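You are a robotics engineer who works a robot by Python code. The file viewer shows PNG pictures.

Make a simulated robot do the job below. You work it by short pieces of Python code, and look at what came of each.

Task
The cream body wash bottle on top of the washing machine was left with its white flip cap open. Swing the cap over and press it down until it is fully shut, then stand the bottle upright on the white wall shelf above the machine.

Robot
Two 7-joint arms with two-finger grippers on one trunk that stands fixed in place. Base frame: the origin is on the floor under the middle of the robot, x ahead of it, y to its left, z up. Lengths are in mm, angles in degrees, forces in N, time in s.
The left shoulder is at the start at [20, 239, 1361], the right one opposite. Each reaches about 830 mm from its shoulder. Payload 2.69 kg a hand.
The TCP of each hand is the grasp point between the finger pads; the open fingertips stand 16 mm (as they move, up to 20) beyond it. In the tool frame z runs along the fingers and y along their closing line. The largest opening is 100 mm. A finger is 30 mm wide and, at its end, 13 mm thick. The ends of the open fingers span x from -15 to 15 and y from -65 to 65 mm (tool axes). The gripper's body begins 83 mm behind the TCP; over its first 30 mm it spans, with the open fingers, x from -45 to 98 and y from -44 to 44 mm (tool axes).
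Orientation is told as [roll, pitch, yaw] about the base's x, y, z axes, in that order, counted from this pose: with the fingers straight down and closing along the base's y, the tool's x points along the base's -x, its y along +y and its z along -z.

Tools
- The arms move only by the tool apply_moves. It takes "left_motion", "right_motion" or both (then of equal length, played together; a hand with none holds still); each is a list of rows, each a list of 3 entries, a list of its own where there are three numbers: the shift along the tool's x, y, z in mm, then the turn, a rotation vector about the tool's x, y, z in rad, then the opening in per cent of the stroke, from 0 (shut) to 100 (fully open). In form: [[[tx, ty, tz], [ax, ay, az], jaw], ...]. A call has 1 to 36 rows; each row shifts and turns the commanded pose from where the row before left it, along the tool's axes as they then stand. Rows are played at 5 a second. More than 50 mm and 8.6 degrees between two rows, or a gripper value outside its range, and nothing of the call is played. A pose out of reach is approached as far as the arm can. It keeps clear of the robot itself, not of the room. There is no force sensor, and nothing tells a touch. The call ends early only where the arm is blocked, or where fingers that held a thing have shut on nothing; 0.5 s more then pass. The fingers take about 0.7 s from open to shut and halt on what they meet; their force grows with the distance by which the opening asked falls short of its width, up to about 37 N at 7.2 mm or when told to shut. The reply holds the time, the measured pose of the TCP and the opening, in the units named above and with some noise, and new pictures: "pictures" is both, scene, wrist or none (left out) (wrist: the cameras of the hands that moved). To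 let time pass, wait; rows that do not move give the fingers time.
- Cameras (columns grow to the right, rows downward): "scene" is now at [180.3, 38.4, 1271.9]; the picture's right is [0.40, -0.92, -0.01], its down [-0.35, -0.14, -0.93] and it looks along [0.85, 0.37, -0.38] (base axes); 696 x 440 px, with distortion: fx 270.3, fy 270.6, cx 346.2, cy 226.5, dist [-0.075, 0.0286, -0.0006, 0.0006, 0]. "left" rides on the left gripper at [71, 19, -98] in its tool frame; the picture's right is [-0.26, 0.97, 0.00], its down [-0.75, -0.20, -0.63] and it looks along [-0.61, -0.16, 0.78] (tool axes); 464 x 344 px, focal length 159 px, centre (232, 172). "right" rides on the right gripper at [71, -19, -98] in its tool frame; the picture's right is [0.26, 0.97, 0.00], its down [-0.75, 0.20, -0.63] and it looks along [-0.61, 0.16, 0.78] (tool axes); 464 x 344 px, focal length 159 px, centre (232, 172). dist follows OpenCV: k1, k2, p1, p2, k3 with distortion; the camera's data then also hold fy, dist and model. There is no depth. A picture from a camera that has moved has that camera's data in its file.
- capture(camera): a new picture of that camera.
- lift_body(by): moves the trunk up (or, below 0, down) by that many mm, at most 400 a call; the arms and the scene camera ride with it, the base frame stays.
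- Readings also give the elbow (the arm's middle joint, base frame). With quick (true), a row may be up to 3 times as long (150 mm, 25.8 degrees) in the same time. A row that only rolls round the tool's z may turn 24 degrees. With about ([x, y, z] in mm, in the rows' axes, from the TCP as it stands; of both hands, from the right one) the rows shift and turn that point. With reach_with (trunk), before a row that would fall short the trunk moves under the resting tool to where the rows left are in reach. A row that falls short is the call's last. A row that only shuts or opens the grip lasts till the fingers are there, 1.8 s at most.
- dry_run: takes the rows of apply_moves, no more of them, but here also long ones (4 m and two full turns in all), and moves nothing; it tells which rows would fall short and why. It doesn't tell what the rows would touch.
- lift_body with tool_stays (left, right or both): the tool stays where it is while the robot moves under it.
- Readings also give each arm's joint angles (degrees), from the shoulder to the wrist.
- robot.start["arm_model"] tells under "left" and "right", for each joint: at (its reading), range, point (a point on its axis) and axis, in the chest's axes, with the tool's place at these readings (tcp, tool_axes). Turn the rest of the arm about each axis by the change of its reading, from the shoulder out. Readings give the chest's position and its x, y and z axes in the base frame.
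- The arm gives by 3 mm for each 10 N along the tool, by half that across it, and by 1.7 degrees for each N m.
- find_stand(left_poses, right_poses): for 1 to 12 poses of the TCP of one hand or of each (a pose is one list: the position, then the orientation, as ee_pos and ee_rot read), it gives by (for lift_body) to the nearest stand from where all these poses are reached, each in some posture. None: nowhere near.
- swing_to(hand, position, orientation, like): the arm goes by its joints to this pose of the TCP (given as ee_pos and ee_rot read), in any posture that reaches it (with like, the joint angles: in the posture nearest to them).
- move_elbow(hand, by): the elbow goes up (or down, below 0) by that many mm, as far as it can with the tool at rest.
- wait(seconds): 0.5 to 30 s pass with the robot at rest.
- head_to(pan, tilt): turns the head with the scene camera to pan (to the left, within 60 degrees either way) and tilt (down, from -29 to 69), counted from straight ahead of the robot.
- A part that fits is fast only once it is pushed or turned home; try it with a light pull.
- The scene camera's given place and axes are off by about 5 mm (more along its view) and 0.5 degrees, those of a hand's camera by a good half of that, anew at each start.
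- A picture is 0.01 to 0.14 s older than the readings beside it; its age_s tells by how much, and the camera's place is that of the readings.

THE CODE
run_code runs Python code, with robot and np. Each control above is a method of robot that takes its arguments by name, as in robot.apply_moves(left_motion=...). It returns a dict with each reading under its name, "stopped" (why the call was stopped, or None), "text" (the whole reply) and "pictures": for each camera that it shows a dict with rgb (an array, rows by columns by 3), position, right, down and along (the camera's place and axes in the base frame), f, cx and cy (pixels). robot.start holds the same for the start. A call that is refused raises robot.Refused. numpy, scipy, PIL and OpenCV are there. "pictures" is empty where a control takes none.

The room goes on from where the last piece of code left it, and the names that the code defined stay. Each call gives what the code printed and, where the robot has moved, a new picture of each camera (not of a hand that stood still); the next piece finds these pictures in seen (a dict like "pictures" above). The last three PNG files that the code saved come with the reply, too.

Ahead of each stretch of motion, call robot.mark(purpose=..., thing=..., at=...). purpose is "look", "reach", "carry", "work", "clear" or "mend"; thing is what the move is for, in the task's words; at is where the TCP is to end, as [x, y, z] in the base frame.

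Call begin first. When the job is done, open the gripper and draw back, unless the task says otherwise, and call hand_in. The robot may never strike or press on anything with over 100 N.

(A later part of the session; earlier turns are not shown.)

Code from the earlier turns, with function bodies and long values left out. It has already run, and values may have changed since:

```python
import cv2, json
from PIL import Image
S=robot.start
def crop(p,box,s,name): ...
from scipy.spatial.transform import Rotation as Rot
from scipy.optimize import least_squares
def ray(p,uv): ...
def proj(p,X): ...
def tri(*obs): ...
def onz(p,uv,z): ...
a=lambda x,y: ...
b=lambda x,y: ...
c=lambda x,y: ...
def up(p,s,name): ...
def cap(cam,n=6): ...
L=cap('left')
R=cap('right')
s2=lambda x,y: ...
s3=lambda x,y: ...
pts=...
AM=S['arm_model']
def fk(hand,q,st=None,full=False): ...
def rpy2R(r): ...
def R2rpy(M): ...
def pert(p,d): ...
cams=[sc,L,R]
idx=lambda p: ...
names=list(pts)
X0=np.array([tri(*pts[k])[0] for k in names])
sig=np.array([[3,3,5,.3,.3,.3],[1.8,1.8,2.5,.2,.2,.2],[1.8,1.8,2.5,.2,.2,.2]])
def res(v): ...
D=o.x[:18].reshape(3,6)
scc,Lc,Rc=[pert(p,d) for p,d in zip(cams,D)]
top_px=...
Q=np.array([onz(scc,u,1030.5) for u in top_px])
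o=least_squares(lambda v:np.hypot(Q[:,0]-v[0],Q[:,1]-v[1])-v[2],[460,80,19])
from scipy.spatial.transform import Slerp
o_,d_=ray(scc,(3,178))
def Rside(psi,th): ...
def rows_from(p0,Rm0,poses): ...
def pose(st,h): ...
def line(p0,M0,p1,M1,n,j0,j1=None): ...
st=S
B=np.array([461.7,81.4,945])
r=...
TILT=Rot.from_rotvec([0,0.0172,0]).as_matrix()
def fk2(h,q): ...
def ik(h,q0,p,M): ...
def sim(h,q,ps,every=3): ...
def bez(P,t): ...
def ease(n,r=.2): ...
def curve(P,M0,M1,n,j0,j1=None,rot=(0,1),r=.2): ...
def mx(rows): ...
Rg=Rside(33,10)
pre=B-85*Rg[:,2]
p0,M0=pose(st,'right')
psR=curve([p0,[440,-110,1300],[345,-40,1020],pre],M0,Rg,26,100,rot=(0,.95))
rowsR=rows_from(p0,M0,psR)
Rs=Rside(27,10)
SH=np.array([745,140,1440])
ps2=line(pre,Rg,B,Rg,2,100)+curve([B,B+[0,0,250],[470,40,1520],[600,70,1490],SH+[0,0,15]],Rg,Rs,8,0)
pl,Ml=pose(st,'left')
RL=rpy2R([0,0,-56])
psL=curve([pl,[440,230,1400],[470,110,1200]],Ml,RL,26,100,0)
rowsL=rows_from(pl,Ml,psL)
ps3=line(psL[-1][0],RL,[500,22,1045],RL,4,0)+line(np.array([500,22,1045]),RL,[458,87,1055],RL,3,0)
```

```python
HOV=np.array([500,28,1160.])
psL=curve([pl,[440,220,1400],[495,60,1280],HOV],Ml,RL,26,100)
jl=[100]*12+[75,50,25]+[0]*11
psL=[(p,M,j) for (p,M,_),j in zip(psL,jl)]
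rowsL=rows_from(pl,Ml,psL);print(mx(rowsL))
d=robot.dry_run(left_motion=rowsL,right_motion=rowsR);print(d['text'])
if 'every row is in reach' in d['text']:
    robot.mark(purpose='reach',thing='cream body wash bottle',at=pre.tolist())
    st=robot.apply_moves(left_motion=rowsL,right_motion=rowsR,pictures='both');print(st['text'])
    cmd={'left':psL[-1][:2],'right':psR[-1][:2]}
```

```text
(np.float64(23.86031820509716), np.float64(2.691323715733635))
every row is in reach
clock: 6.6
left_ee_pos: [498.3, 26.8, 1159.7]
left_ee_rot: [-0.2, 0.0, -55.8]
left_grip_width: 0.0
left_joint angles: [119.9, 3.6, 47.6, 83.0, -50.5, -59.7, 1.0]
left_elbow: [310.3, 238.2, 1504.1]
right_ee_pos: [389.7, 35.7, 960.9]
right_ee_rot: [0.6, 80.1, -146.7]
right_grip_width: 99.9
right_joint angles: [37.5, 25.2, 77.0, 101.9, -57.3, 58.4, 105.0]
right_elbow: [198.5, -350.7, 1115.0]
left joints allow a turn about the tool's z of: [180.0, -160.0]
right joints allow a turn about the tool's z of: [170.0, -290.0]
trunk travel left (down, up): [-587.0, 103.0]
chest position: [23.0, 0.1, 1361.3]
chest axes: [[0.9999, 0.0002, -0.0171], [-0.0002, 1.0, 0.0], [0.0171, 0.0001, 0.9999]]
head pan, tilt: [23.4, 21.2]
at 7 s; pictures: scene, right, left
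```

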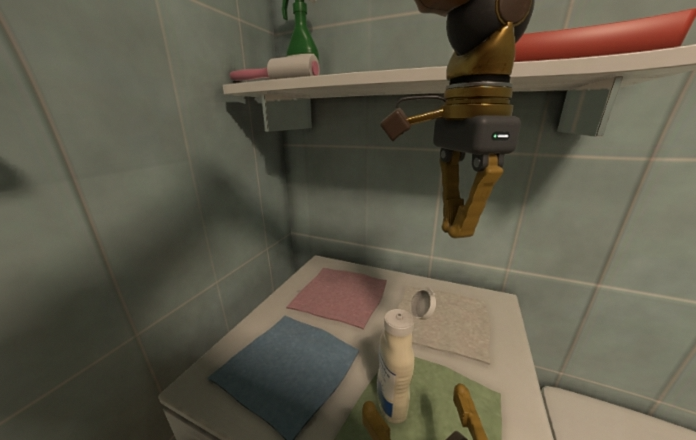

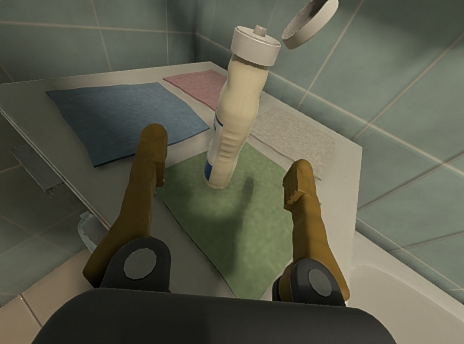

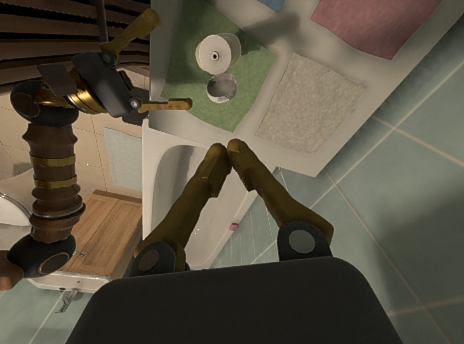

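```python
P1=dict(seen);s1,L1,R1=P1['scene'],P1['left'],P1['right']
def crop(p,box,s,name,g=.75):
    im=Image.fromarray(p['rgb'] if isinstance(p,dict) else p).crop(box).point(lambda v:int(255*(v/255)**g))
    im=im.resize((im.width*s,im.height*s),Image.BICUBIC); im.save(name)
crop(L1,(175,20,265,115),10,'b.png')
crop(R1,(190,0,350,200),6,'c.png')
crop(s1,(420,140,520,250),8,'a.png')
```

```text
at 7 s; pictures: b.png, c.png, a.png
```

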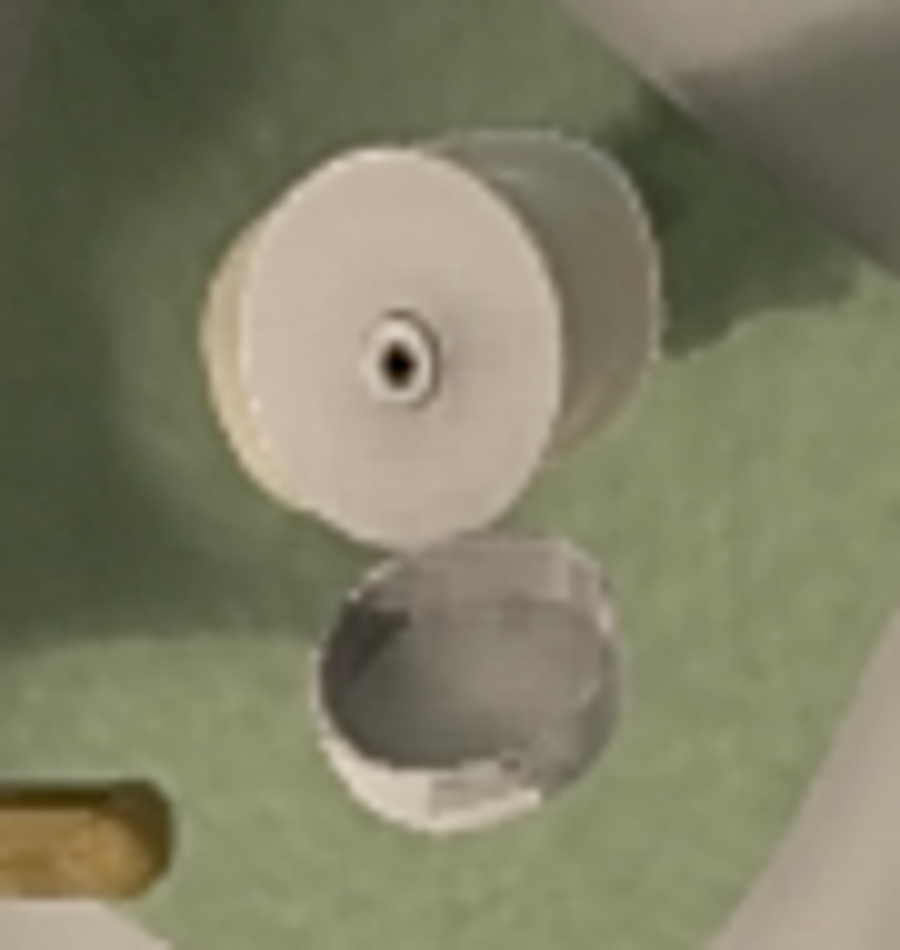

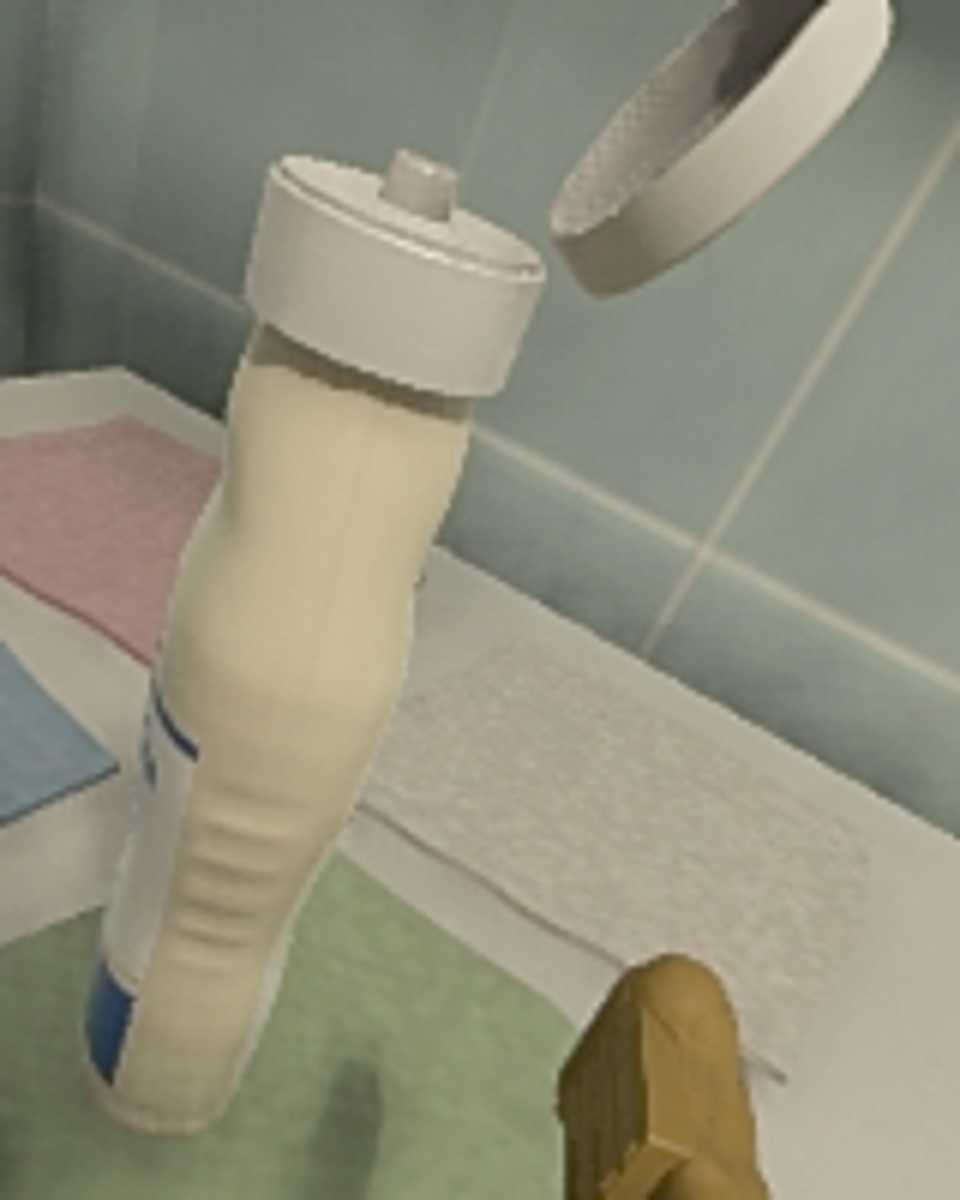

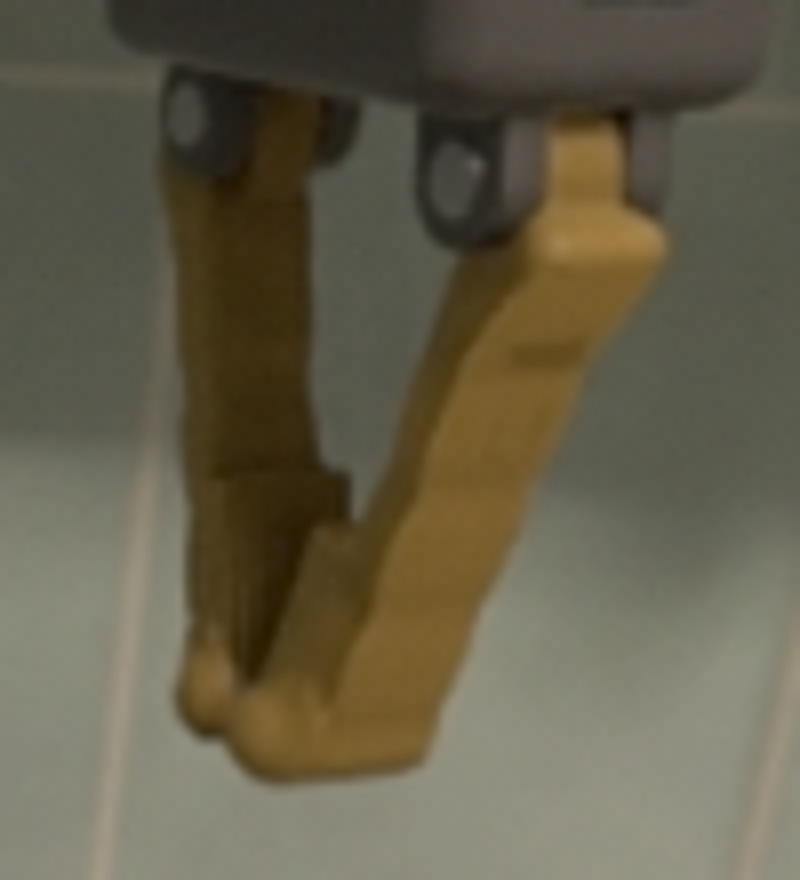

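```python
b1=lambda x,y:(175+x/10,20+y/10);c1=lambda x,y:(190+x/6,y/6);a1=lambda x,y:(420+x/8,140+y/8)
print('spout LR',tri((L1,b1(398,363)),(R1,c1(428,165))))
s1c=pert(s1,D[0])
print('spout LRS',tri((L1,b1(398,363)),(R1,c1(428,165)),(s1c,a(345,279))))
pL,ML=pose(st,'left')
for nm,o in (('near tip',((s1c,a1(272,740)),(L1,(218.5,151)))),('far tip',((s1c,a1(213,700)),(L1,(236,147.5))))):
    X,e=tri(*o);print(nm,X,ML.T@(X-pL),e)
# model fit
def circ(c,e1,e2,r,n=120):
    t=np.linspace(0,2*np.pi,n);return c+r*(np.outer(np.cos(t),e1)+np.outer(np.sin(t),e2))
def dist2(px,C):
    px=np.array(px);A_,B_=C[:-1],C[1:];v=B_-A_
    t=np.clip(((px[:,None]-A_)*v).sum(2)/(v*v).sum(1),0,1)
    return np.linalg.norm(px[:,None]-(A_+t[...,None]*v),axis=2).min(1)
Z=np.array([0,0,1.])
capL=[b1(*u) for u in [(385,147),(450,165),(510,210),(550,280),(561,360),(547,450),(500,517),(410,550),(330,520),(270,455),(242,340),(255,255),(310,180)]]
capR=[c1(*u) for u in [(271,172),(290,155),(350,167),(490,227),(545,268),(520,281),(450,268),(380,240),(310,203)]]
lidL=[b1(*u) for u in [(316,680),(340,605),(400,558),(470,537),(545,538),(595,570),(335,745),(400,773),(470,768)]]
lidR=[c1(*u) for u in [(551,222),(575,165),(640,85),(722,5),(565,238),(620,210),(700,145),(770,75),(825,10)]]
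lidTopR=[c1(*u) for u in [(600,297),(660,272),(740,215),(820,135),(880,58)]]
lidTopL=[b1(*u) for u in [(370,810),(440,832),(520,815),(590,765)]]
def model(v):
    cx,cy,cz,r,psi,lu,lz,ang,hh=v
    u=np.array([-np.sin(np.radians(psi)),np.cos(np.radians(psi)),0]);w=np.cross(u,Z)
    c=np.array([cx,cy,cz]);e=u*np.cos(np.radians(ang))+Z*np.sin(np.radians(ang));n=-u*np.sin(np.radians(ang))+Z*np.cos(np.radians(ang))
    lc=c+lu*u+lz*Z
    return circ(c,u,w,r),circ(lc,e,w,r),circ(lc+hh*n,e,w,r)
def rs(v):
    C,Lr,Lt=model(v)
    return np.r_[dist2(capL,proj(L1,C)),dist2(capR,proj(R1,C)),dist2(lidL,proj(L1,Lr)),dist2(lidR,proj(R1,Lr)),dist2(lidTopR,proj(R1,Lt)),dist2(lidTopL,proj(L1,Lt))]
o=least_squares(rs,[461,81,1030,19,33,-30,18,118,9],loss='soft_l1',f_scale=.5);print(o.x,o.fun.mean(),o.fun.max());V=o.x
def overlay(p,curves,box,s,name,pts=()):
    im=Image.fromarray(p['rgb']).crop(box).point(lambda v:int(255*(v/255)**.75));im=np.array(im.resize((im.width*s,im.height*s),Image.BICUBIC))
    for C in curves: cv2.polylines(im,[((proj(p,C)-box[:2])*s).astype(np.int32)],False,(255,0,0),1,cv2.LINE_AA)
    Image.fromarray(im).save(name)
psi=V[4];u=np.array([-np.sin(np.radians(psi)),np.cos(np.radians(psi)),0]);w=np.cross(u,Z)
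body=[circ(np.array([V[0],V[1],z]),w*aa,u*bb,1) for z,aa,bb in ((862,34,18),(905,42,22),(945,38,22),(980,38,21))]
overlay(L1,list(model(V))+body,(175,20,265,115),10,'b.png');overlay(R1,list(model(V))+body,(190,0,350,200),6,'c.png');overlay(s1c,list(model(V))+body,(350,275,470,435),7,'a.png')
```

```text
spout LR (array([ 459.75,   78.61, 1034.59]), [array([-0.3, -1.6]), array([1.8, 0.6])])
spout LRS (array([ 460.53,   79.84, 1035.55]), [array([ 0.6, -2.5]), array([ 1.4, -1.6]), array([1.3, 1.1])])
near tip [ 486.54   30.23 1150.75] [ 9.45 -7.77  8.98] [array([ 0.6, -0.3]), array([ 0.1, -0.9])]
far tip [ 498.01   38.77 1151.58] [10.06  6.51  8.1 ] [array([ 1. , -0.5]), array([ 0.1, -1.7])]
[ 460.47   77.32 1028.63   19.01   33.96  -25.97   21.58  118.26    8.73] 0.7863912291093654 4.131039678734645
at 7 s; pictures: b.png, c.png, a.png
```

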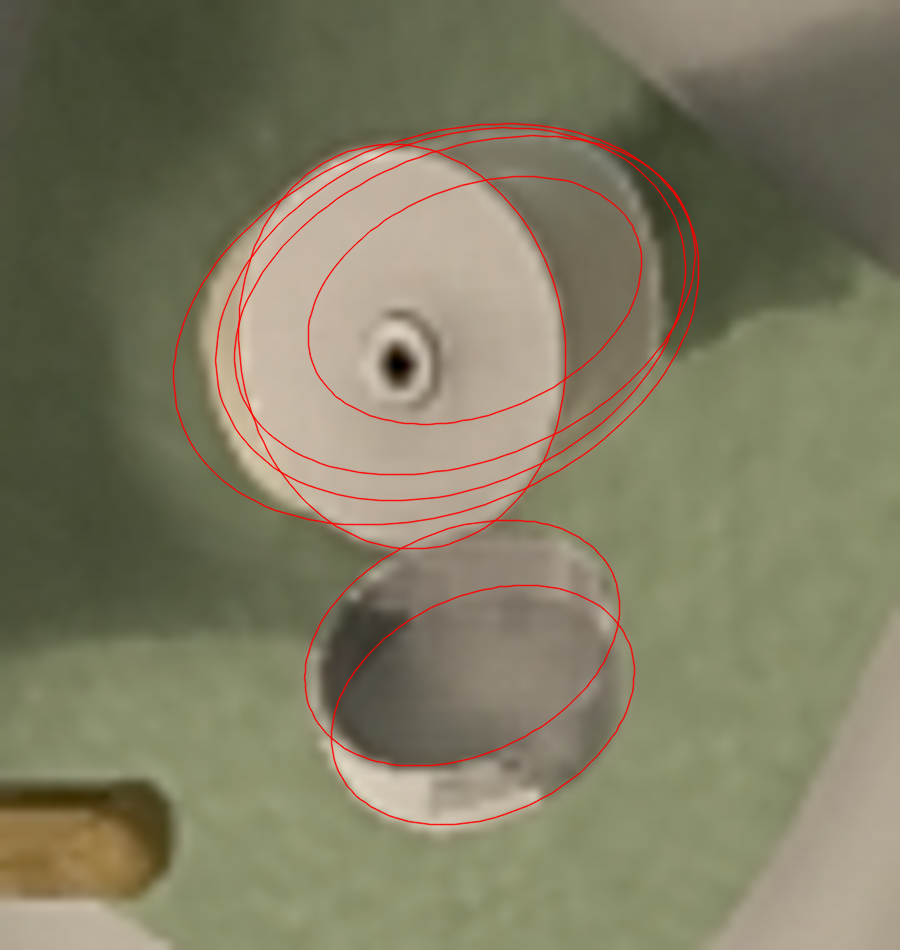

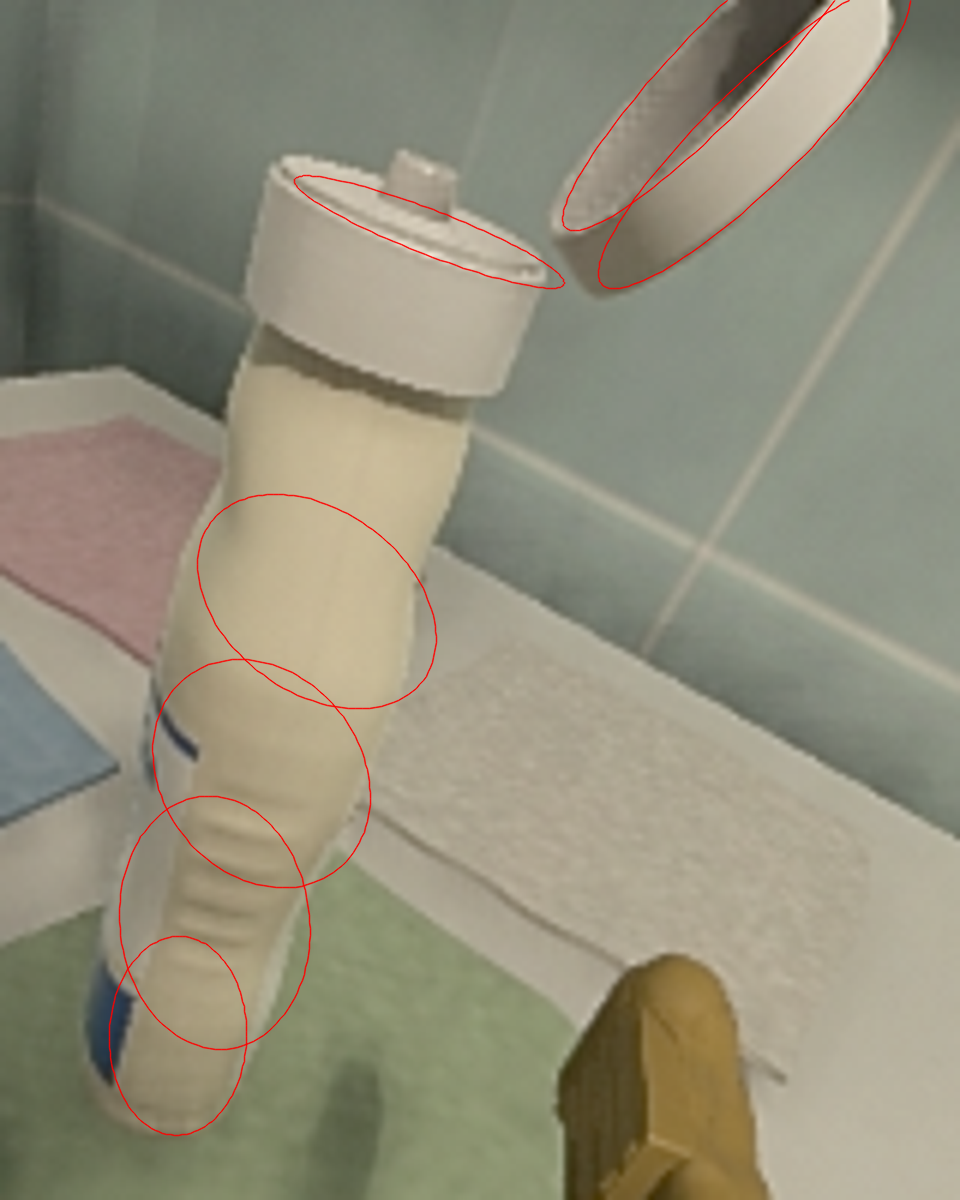

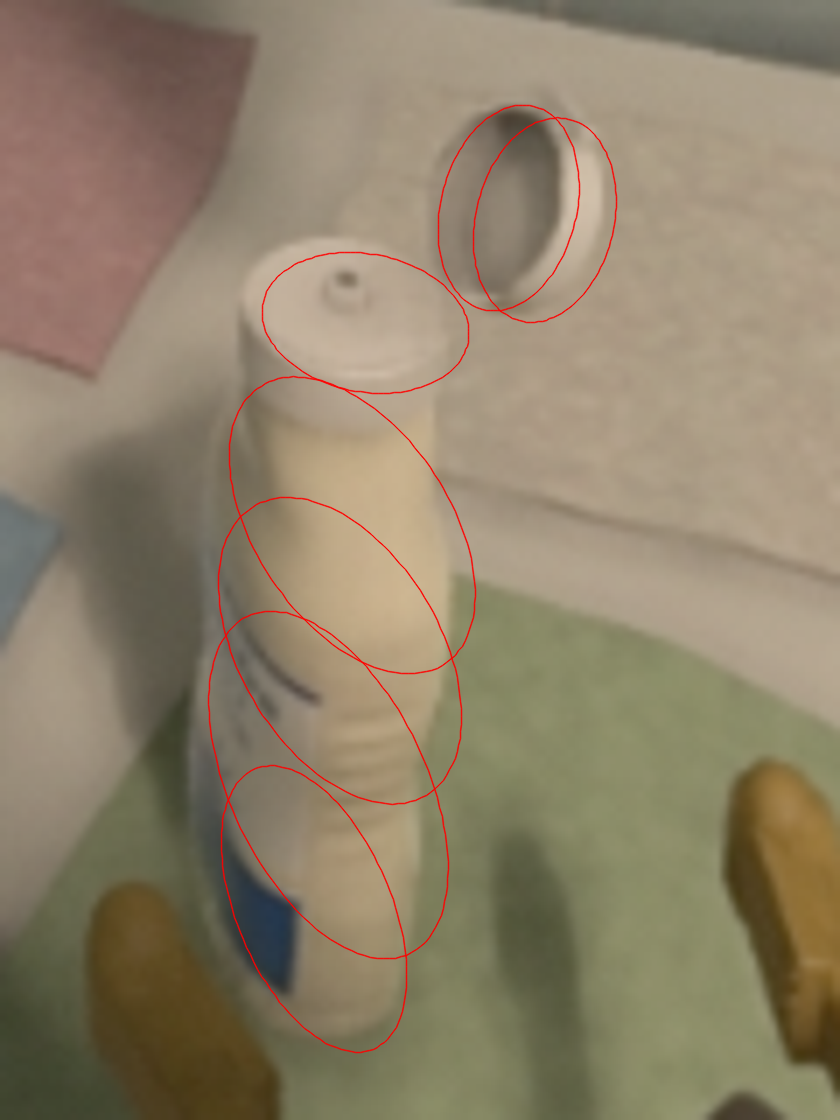

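```python
crop(L1,(195,125,265,195),12,'a.png')
crop(R1,(125,110,335,220),6,'b.png')
crop(L1,(110,0,210,125),9,'c.png')
pR,MR=pose(st,'right')
for sg in(-1,1):
    print('L closed',(proj(L1,pL+ML@[8.5,6.5*sg,9.5])[0]-[195,125])*12, (proj(s1c,pL+ML@[8.5,6.5*sg,9.5])[0]-[420,140])*8)
    print('R open',(proj(R1,pR+MR@[8.5,57.5*sg,9.5])[0]-[125,110])*6,(proj(L1,pR+MR@[8.5,57.5*sg,9.5])[0]-[110,0])*9,(proj(s1c,pR+MR@[8.5,57.5*sg,9.5])[0]-[350,275])*7)
```

```text
L closed [306.11 304.53] [277.17 737.13]
R open [192.78 146.56] [384.2  113.14] [132.86 957.93]
L closed [498.81 259.09] [229.45 704.09]
R open [1052.32  346.22] [705.32 927.62] [782.96 830.04]
at 7 s; pictures: a.png, b.png, c.png
```

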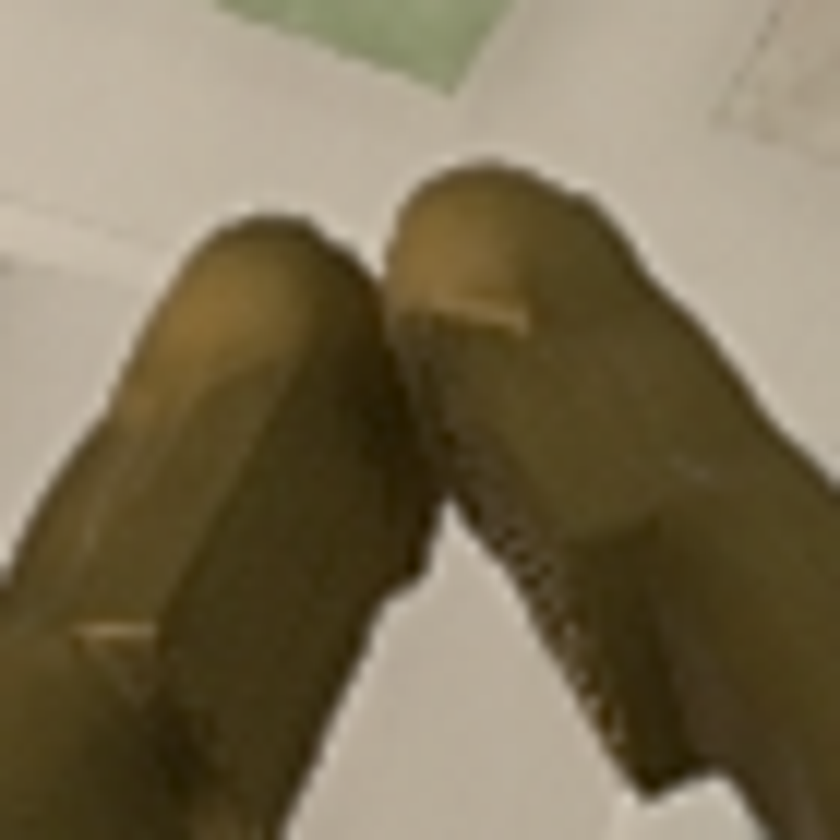

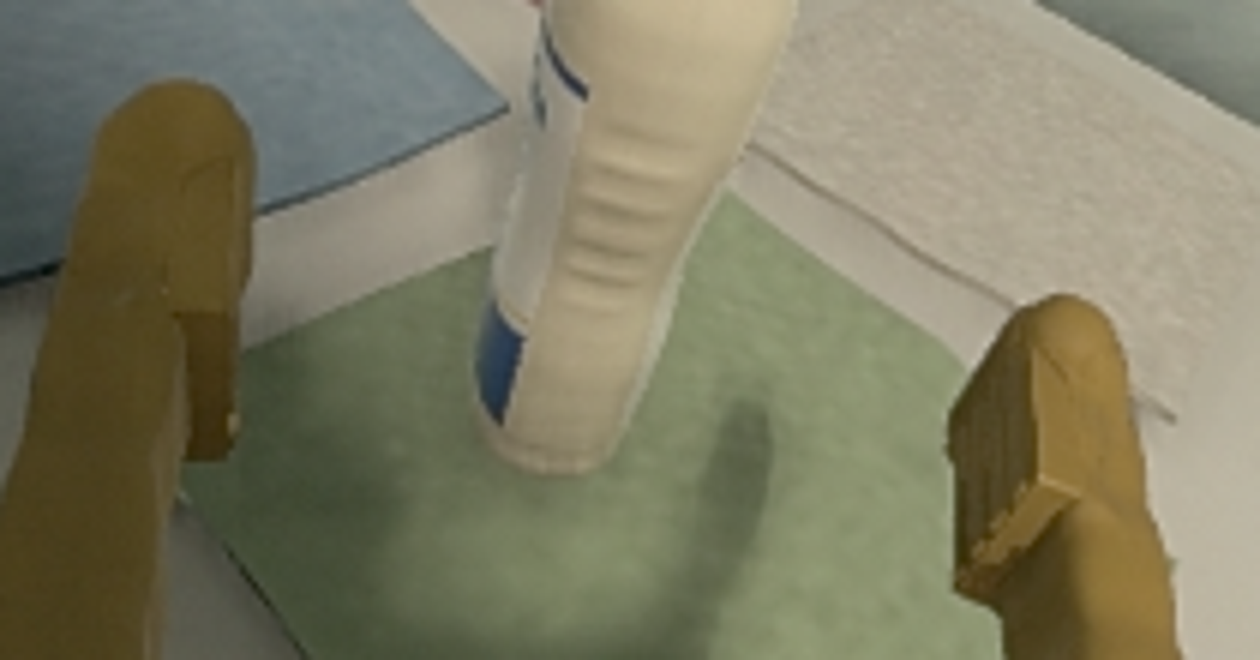

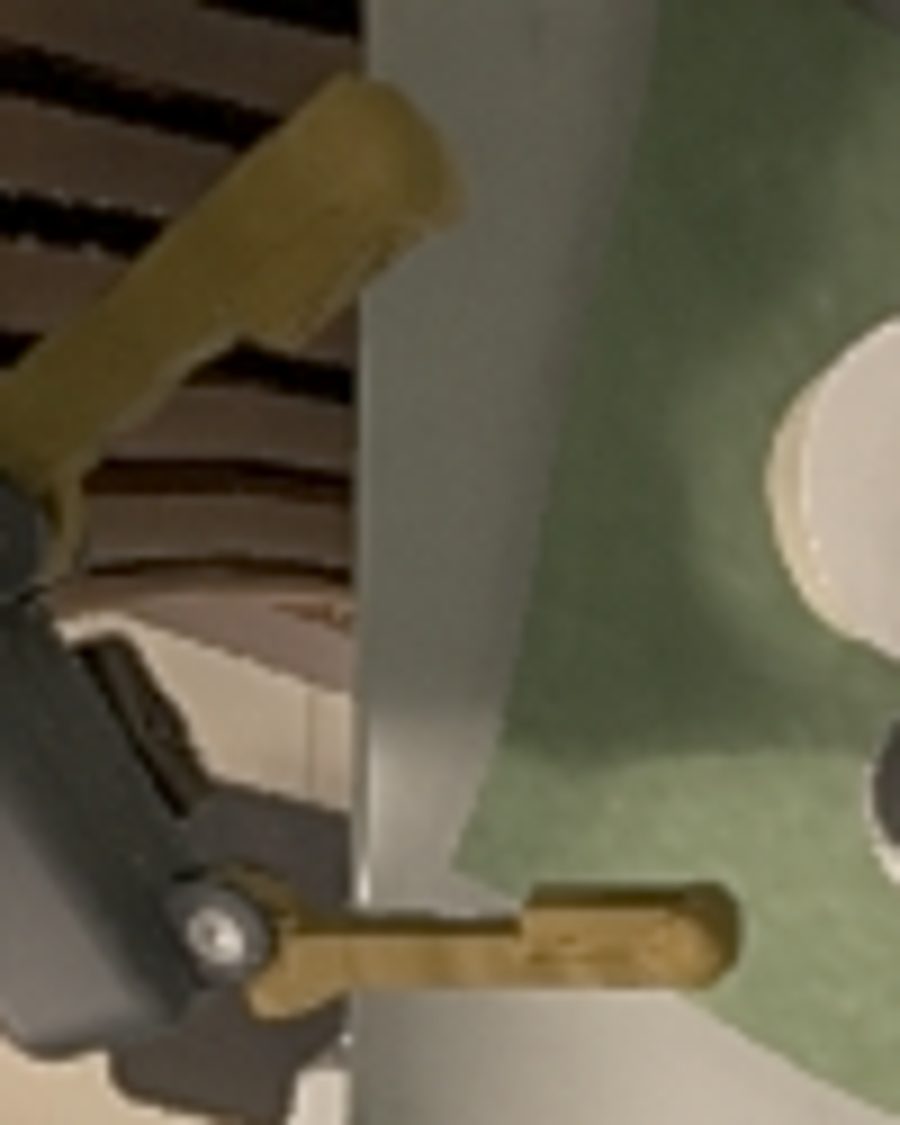

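```python
capS=top_px
la=lambda x,y:(195+x/12,125+y/12);rb=lambda x,y:(125+x/6,110+y/6);lc_=lambda x,y:(110+x/9,y/9)
def res2(v):
    D=v[:18].reshape(3,6);m=v[18:27];zt,yo=v[27:29];X=v[29:].reshape(-1,3)
    cs=[pert(p,d) for p,d in zip(cams,D)];s_,l_,r_=[pert(p,d) for p,d in zip((s1,L1,R1),D)]
    r=[(D/sig).ravel()]
    for k,x in zip(names,X):
        for p,uv in pts[k]: r.append((proj(cs[idx(p)],x)[0]-uv)/0.8)
    C,Lr,Lt=model(m)
    r+=[np.r_[dist2(capL,proj(l_,C)),dist2(capR,proj(r_,C)),dist2(capS,proj(s_,C)),dist2(lidL,proj(l_,Lr)),dist2(lidR,proj(r_,Lr)),dist2(lidTopR,proj(r_,Lt)),dist2(lidTopL,proj(l_,Lt))]/.8]
    for sg,ul,us,ur,url,urs in ((-1,la(272,315),a1(272,740),rb(182,147),lc_(378,125),a(133,927)),(1,la(485,258),a1(213,700),rb(1066,355),lc_(690,945),a(772,802))):
        t=pL+ML@[8.5,6.7*sg,zt];r+=[(proj(l_,t)[0]-ul),(proj(s_,t)[0]-us)]
        t=pR+MR@[8.5,yo*sg,9.5];r+=[proj(r_,t)[0]-ur,(proj(l_,t)[0]-url)/1.5,(proj(s_,t)[0]-urs)/1.5]
    return np.concatenate(r)
o=least_squares(res2,np.r_[D.ravel()*.5,V,9,57.5,X0.ravel()],loss='soft_l1',max_nfev=60)
D2=o.x[:18].reshape(3,6);V=o.x[18:27];print(D2,V,o.x[27:29],np.abs(o.fun).mean())
for k,x in zip(names,o.x[29:].reshape(-1,3)):print(k,x)
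fix=lambda P:{k:pert(p,D2[['scene','left','right'].index(k)]) for k,p in P.items()}
F1=fix(P1)
psi=V[4];u=np.array([-np.sin(np.radians(psi)),np.cos(np.radians(psi)),0]);w=np.cross(u,Z)
body=[circ(np.array([V[0],V[1],z]),w*aa,u*bb,1) for z,aa,bb in ((860,34,20),(905,38,23),(945,34,23),(975,35,21))]
overlay(F1['left'],list(model(V))+body,(175,20,265,115),10,'b.png');overlay(F1['right'],list(model(V))+body,(190,0,350,200),5,'c.png');overlay(F1['scene'],list(model(V))+body,(350,275,470,435),6,'a.png')
```

```text
[[ 5.    1.79 -6.81 -0.07  0.21  0.51]
 [ 1.61 -0.89 -5.3  -0.1   0.08 -0.18]
 [ 0.22 -0.86  3.15  0.09 -0.16 -0.02]] [ 460.3    80.56 1027.41   19.14   33.97  -27.72   20.14  119.41    8.69] [11.89 57.76] 0.354557652215418
mach back right [ 864.43 -146.97  846.09]
mach back left [867.5  443.15 846.11]
mach front left [322.16 447.58 843.69]
shelf front left top [ 659.45  526.4  1346.07]
shelf front right top [ 660.22 -226.71 1351.38]
roller end [ 722.5   562.81 1373.91]
tray left front top [ 685.72   -1.87 1383.56]
tray left back top [ 860.85   -4.06 1388.53]
blue FL [378.39 388.63 855.31]
blue BL [567.45 355.69 857.04]
pink BL [791.88 374.5  855.33]
pink BR [794.05 180.56 858.61]
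pink FR [604.11 180.13 852.37]
pink FL [599.48 374.   851.28]
spout [ 461.59   81.17 1031.71]
top [ 461.59   80.6  1026.23]
lid [ 477.86   56.59 1044.82]
green [539.38 -82.   857.75]
blue [538.95 166.   855.44]
at 7 s; pictures: b.png, c.png, a.png
```

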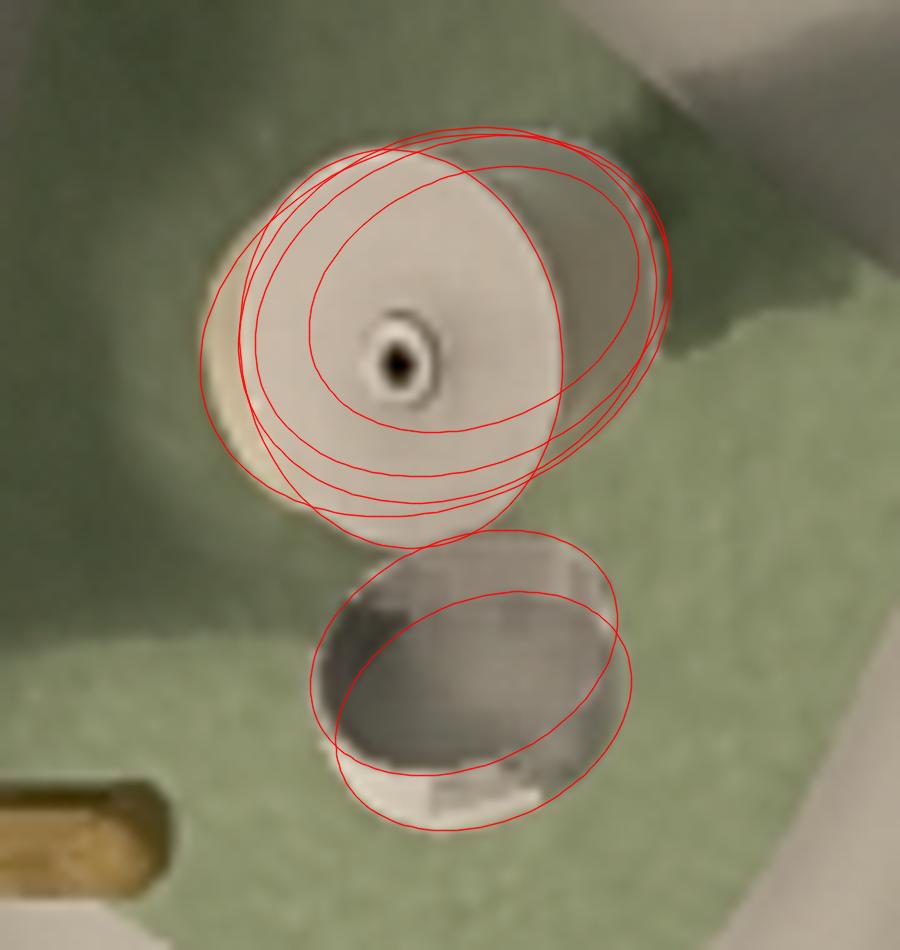

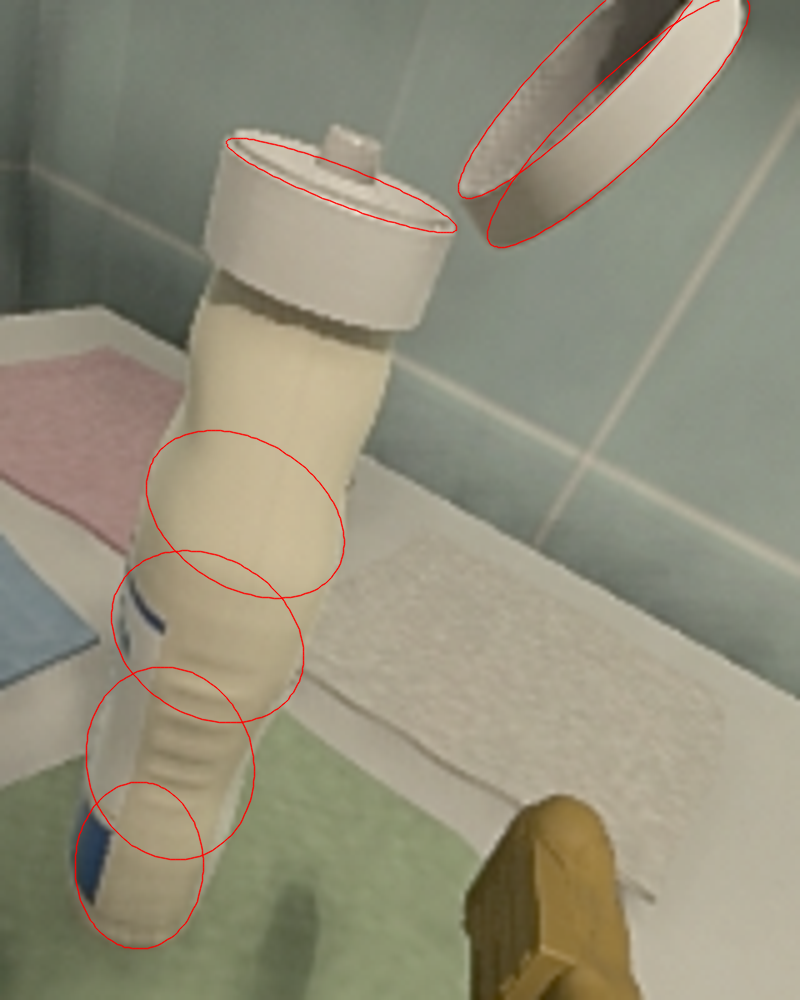

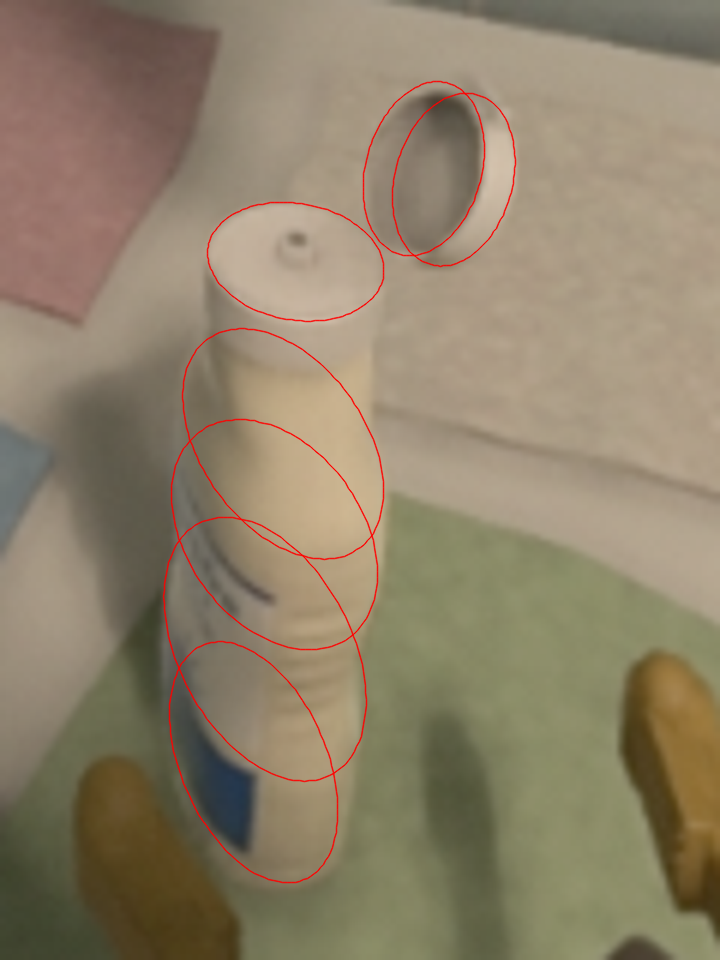

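```python
CAP=np.array([460.3,80.5,1028.]);H=CAP-19.5*u+2*Z
Rg=Rside(34,10);G=np.array([460.3,80.5,943])+3*w
def go(left=None,right=None,pictures='both',**kw):
    global st
    A={}
    if left:A['left_motion']=rows_from(*cmd['left'],left)
    if right:A['right_motion']=rows_from(*cmd['right'],right)
    for k,v in A.items():print(k,len(v),mx(v))
    d=robot.dry_run(**A)
    assert 'every row is in reach' in d['text'],d['text']
    st=robot.apply_moves(pictures=pictures,**A,**kw);print(st['text'])
    if left:cmd['left']=left[-1][:2]
    if right:cmd['right']=right[-1][:2]
    print('cmd',cmd['left'][0],cmd['right'][0])
tcpL=lambda su,sz:H+(su-8.5)*u+(sz+11)*Z
pr=curve([cmd['right'][0],G],cmd['right'][1],Rg,7,100,70,r=.3)+[(G,Rg,56),(G,Rg,47),(G,Rg,40)]
pl_=curve([cmd['left'][0],tcpL(-42,20)],RL,RL,10,0,r=.3)
robot.mark(purpose='reach',thing='cream body wash bottle',at=G.tolist())
go(pl_,pr)
```

```text
left_motion 10 (np.float64(14.165350712971435), np.float64(5.8174203482154086e-15))
right_motion 10 (np.float64(17.672562123776657), np.float64(0.20388349514563497))
clock: 9.0
left_ee_pos: [497.6, 21.8, 1060.5]
left_ee_rot: [-0.3, 0.1, -55.8]
left_grip_width: 0.0
left_joint angles: [109.4, -0.3, 42.7, 79.9, -55.8, -50.9, 3.6]
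left_elbow: [331.3, 215.5, 1448.9]
right_ee_pos: [463.8, 81.4, 941.5]
right_ee_rot: [-1.2, 80.2, -147.5]
right_grip_width: 40.2
right_joint angles: [41.6, 14.6, 79.5, 83.0, -55.9, 49.6, 112.4]
right_elbow: [227.7, -292.0, 1117.0]
left joints allow a turn about the tool's z of: [180.0, -160.0]
right joints allow a turn about the tool's z of: [170.0, -250.0]
trunk travel left (down, up): [-587.0, 103.0]
chest position: [22.9, -0.6, 1361.2]
chest axes: [[0.9999, 0.0002, -0.0173], [-0.0002, 1.0, 0.0], [0.0173, 0.0, 0.9999]]
head pan, tilt: [23.4, 21.2]
cmd [ 499.41   22.45 1061.  ] [462.79  82.18 943.  ]
at 9 s; pictures: scene, right, left
```

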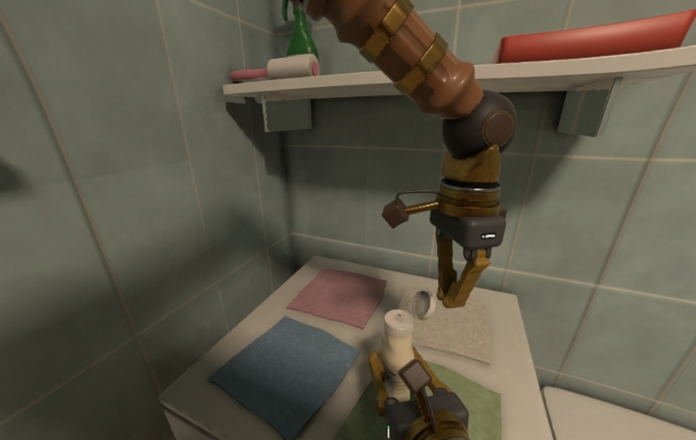

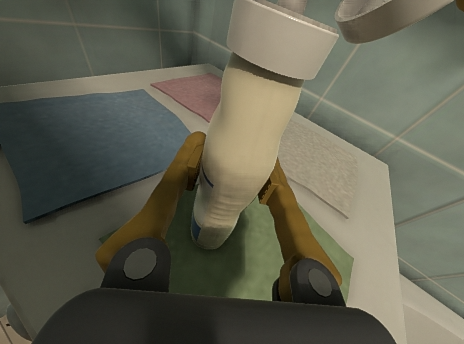

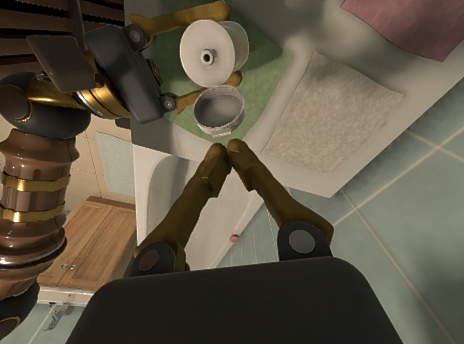

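```python
P2=dict(seen);F2=fix(P2);st2=st
overlay(F2['left'],list(model(V)),(160,0,280,170),6,'b.png');overlay(F2['right'],list(model(V)),(150,0,464,260),4,'c.png');overlay(F2['scene'],list(model(V)),(350,255,500,435),6,'a.png')
```

```text
at 9 s; pictures: b.png, c.png, a.png
```

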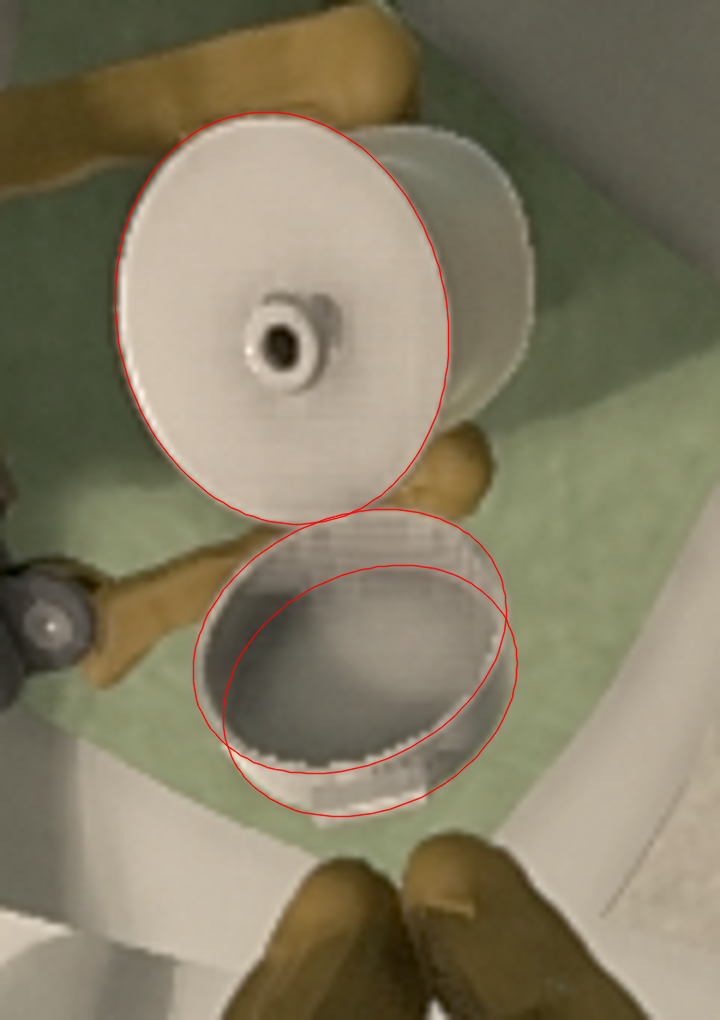

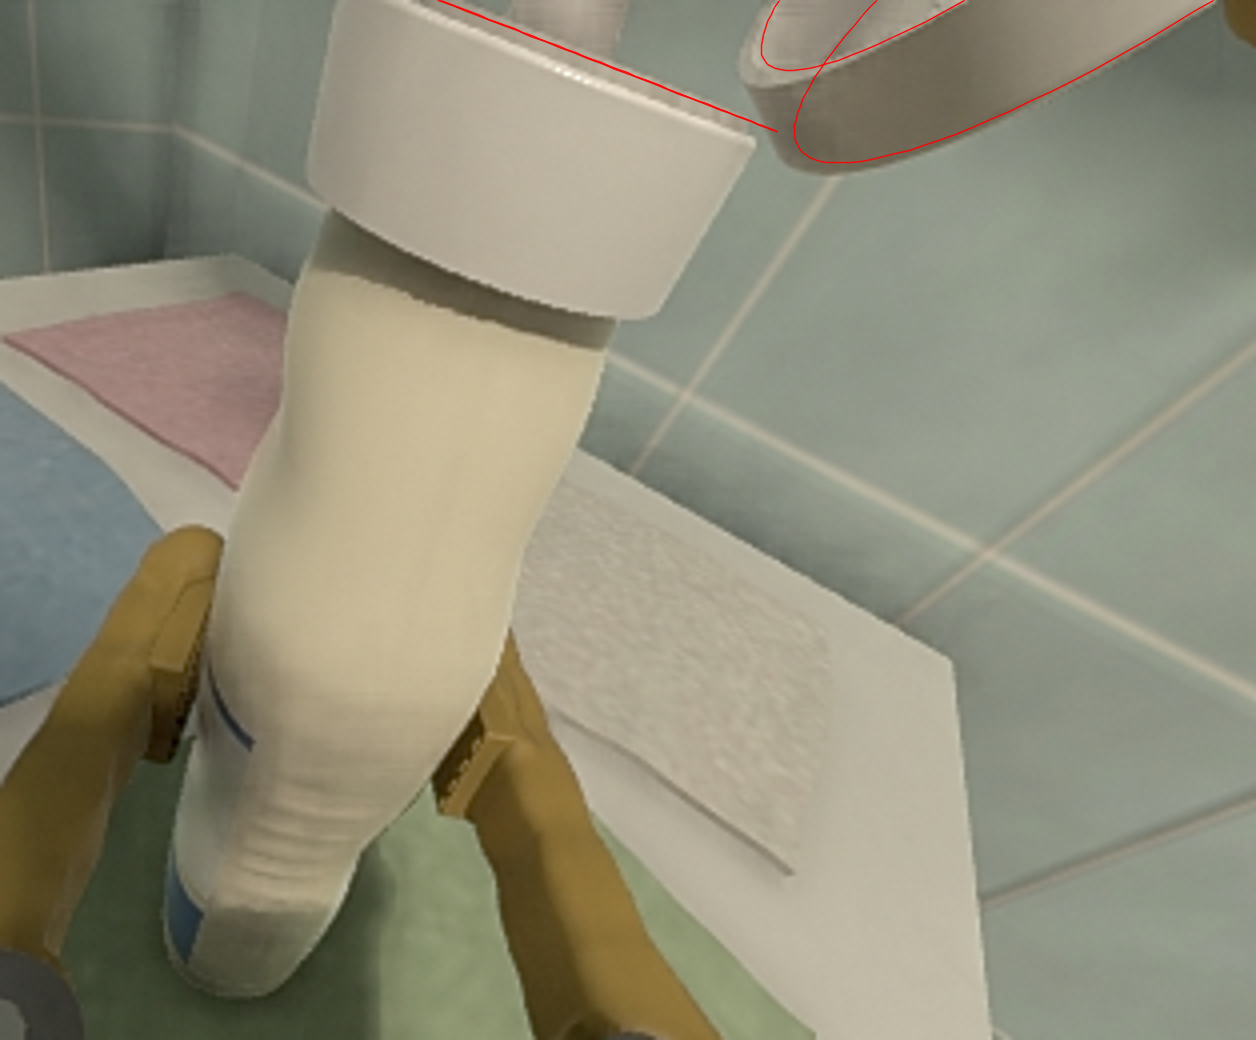

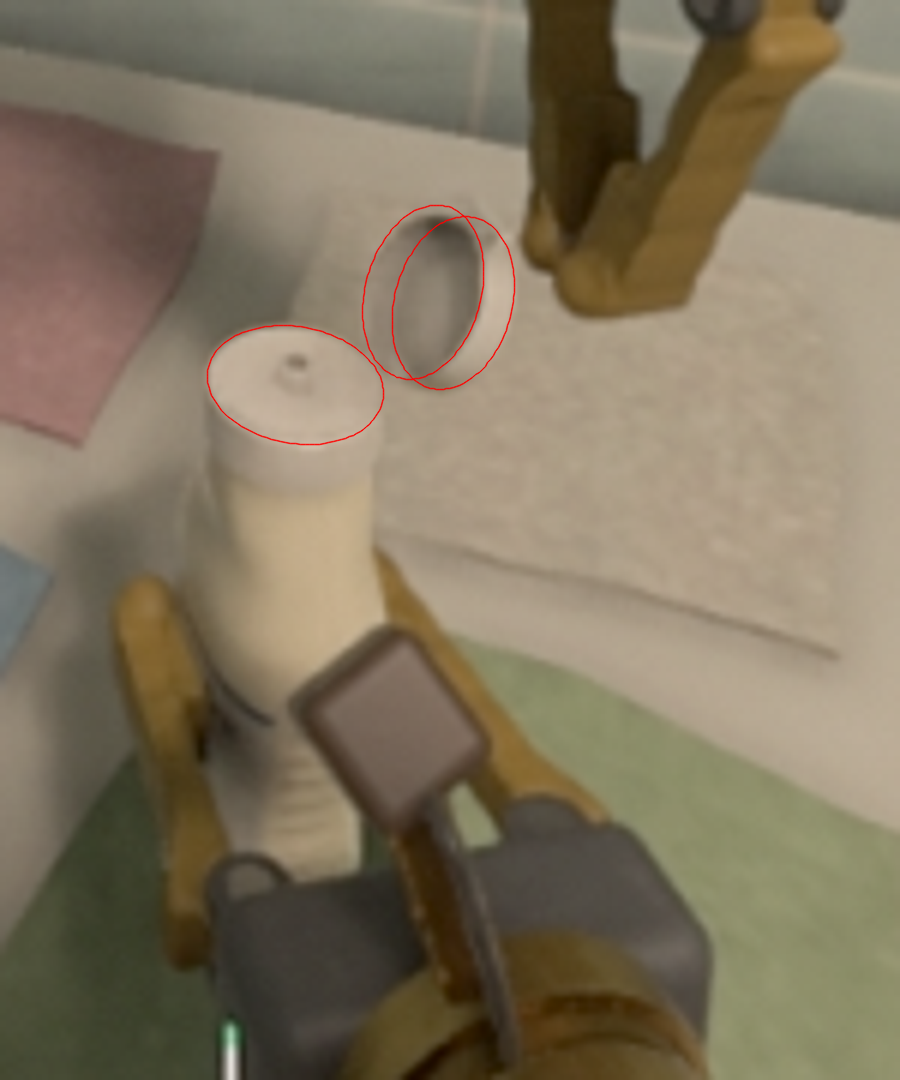

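```python
robot.mark(purpose='reach',thing='cream body wash bottle',at=G.tolist())
go(None,[(G,Rg,34)])
```

```text
right_motion 1 (np.float64(0.0), np.float64(0.0))
clock: 9.7
left_ee_pos: [497.5, 21.8, 1060.6]
left_ee_rot: [-0.3, 0.0, -55.8]
left_grip_width: 0.0
left_joint angles: [109.4, -0.3, 42.7, 79.9, -55.8, -50.8, 3.6]
left_elbow: [331.3, 215.5, 1448.9]
right_ee_pos: [463.9, 81.7, 941.4]
right_ee_rot: [-0.4, 80.1, -146.5]
right_grip_width: 36.8
right_joint angles: [41.8, 14.8, 79.4, 83.2, -55.5, 49.2, 112.2]
right_elbow: [229.9, -295.0, 1121.4]
right joints allow a turn about the tool's z of: [170.0, -250.0]
trunk travel left (down, up): [-587.0, 103.0]
chest position: [22.8, -0.6, 1361.2]
chest axes: [[0.9999, 0.0002, -0.0172], [-0.0002, 1.0, -0.0001], [0.0172, 0.0001, 0.9999]]
head pan, tilt: [23.4, 21.2]
cmd [ 499.41   22.45 1061.  ] [462.79  82.18 943.  ]
at 10 s; pictures: scene, right
```

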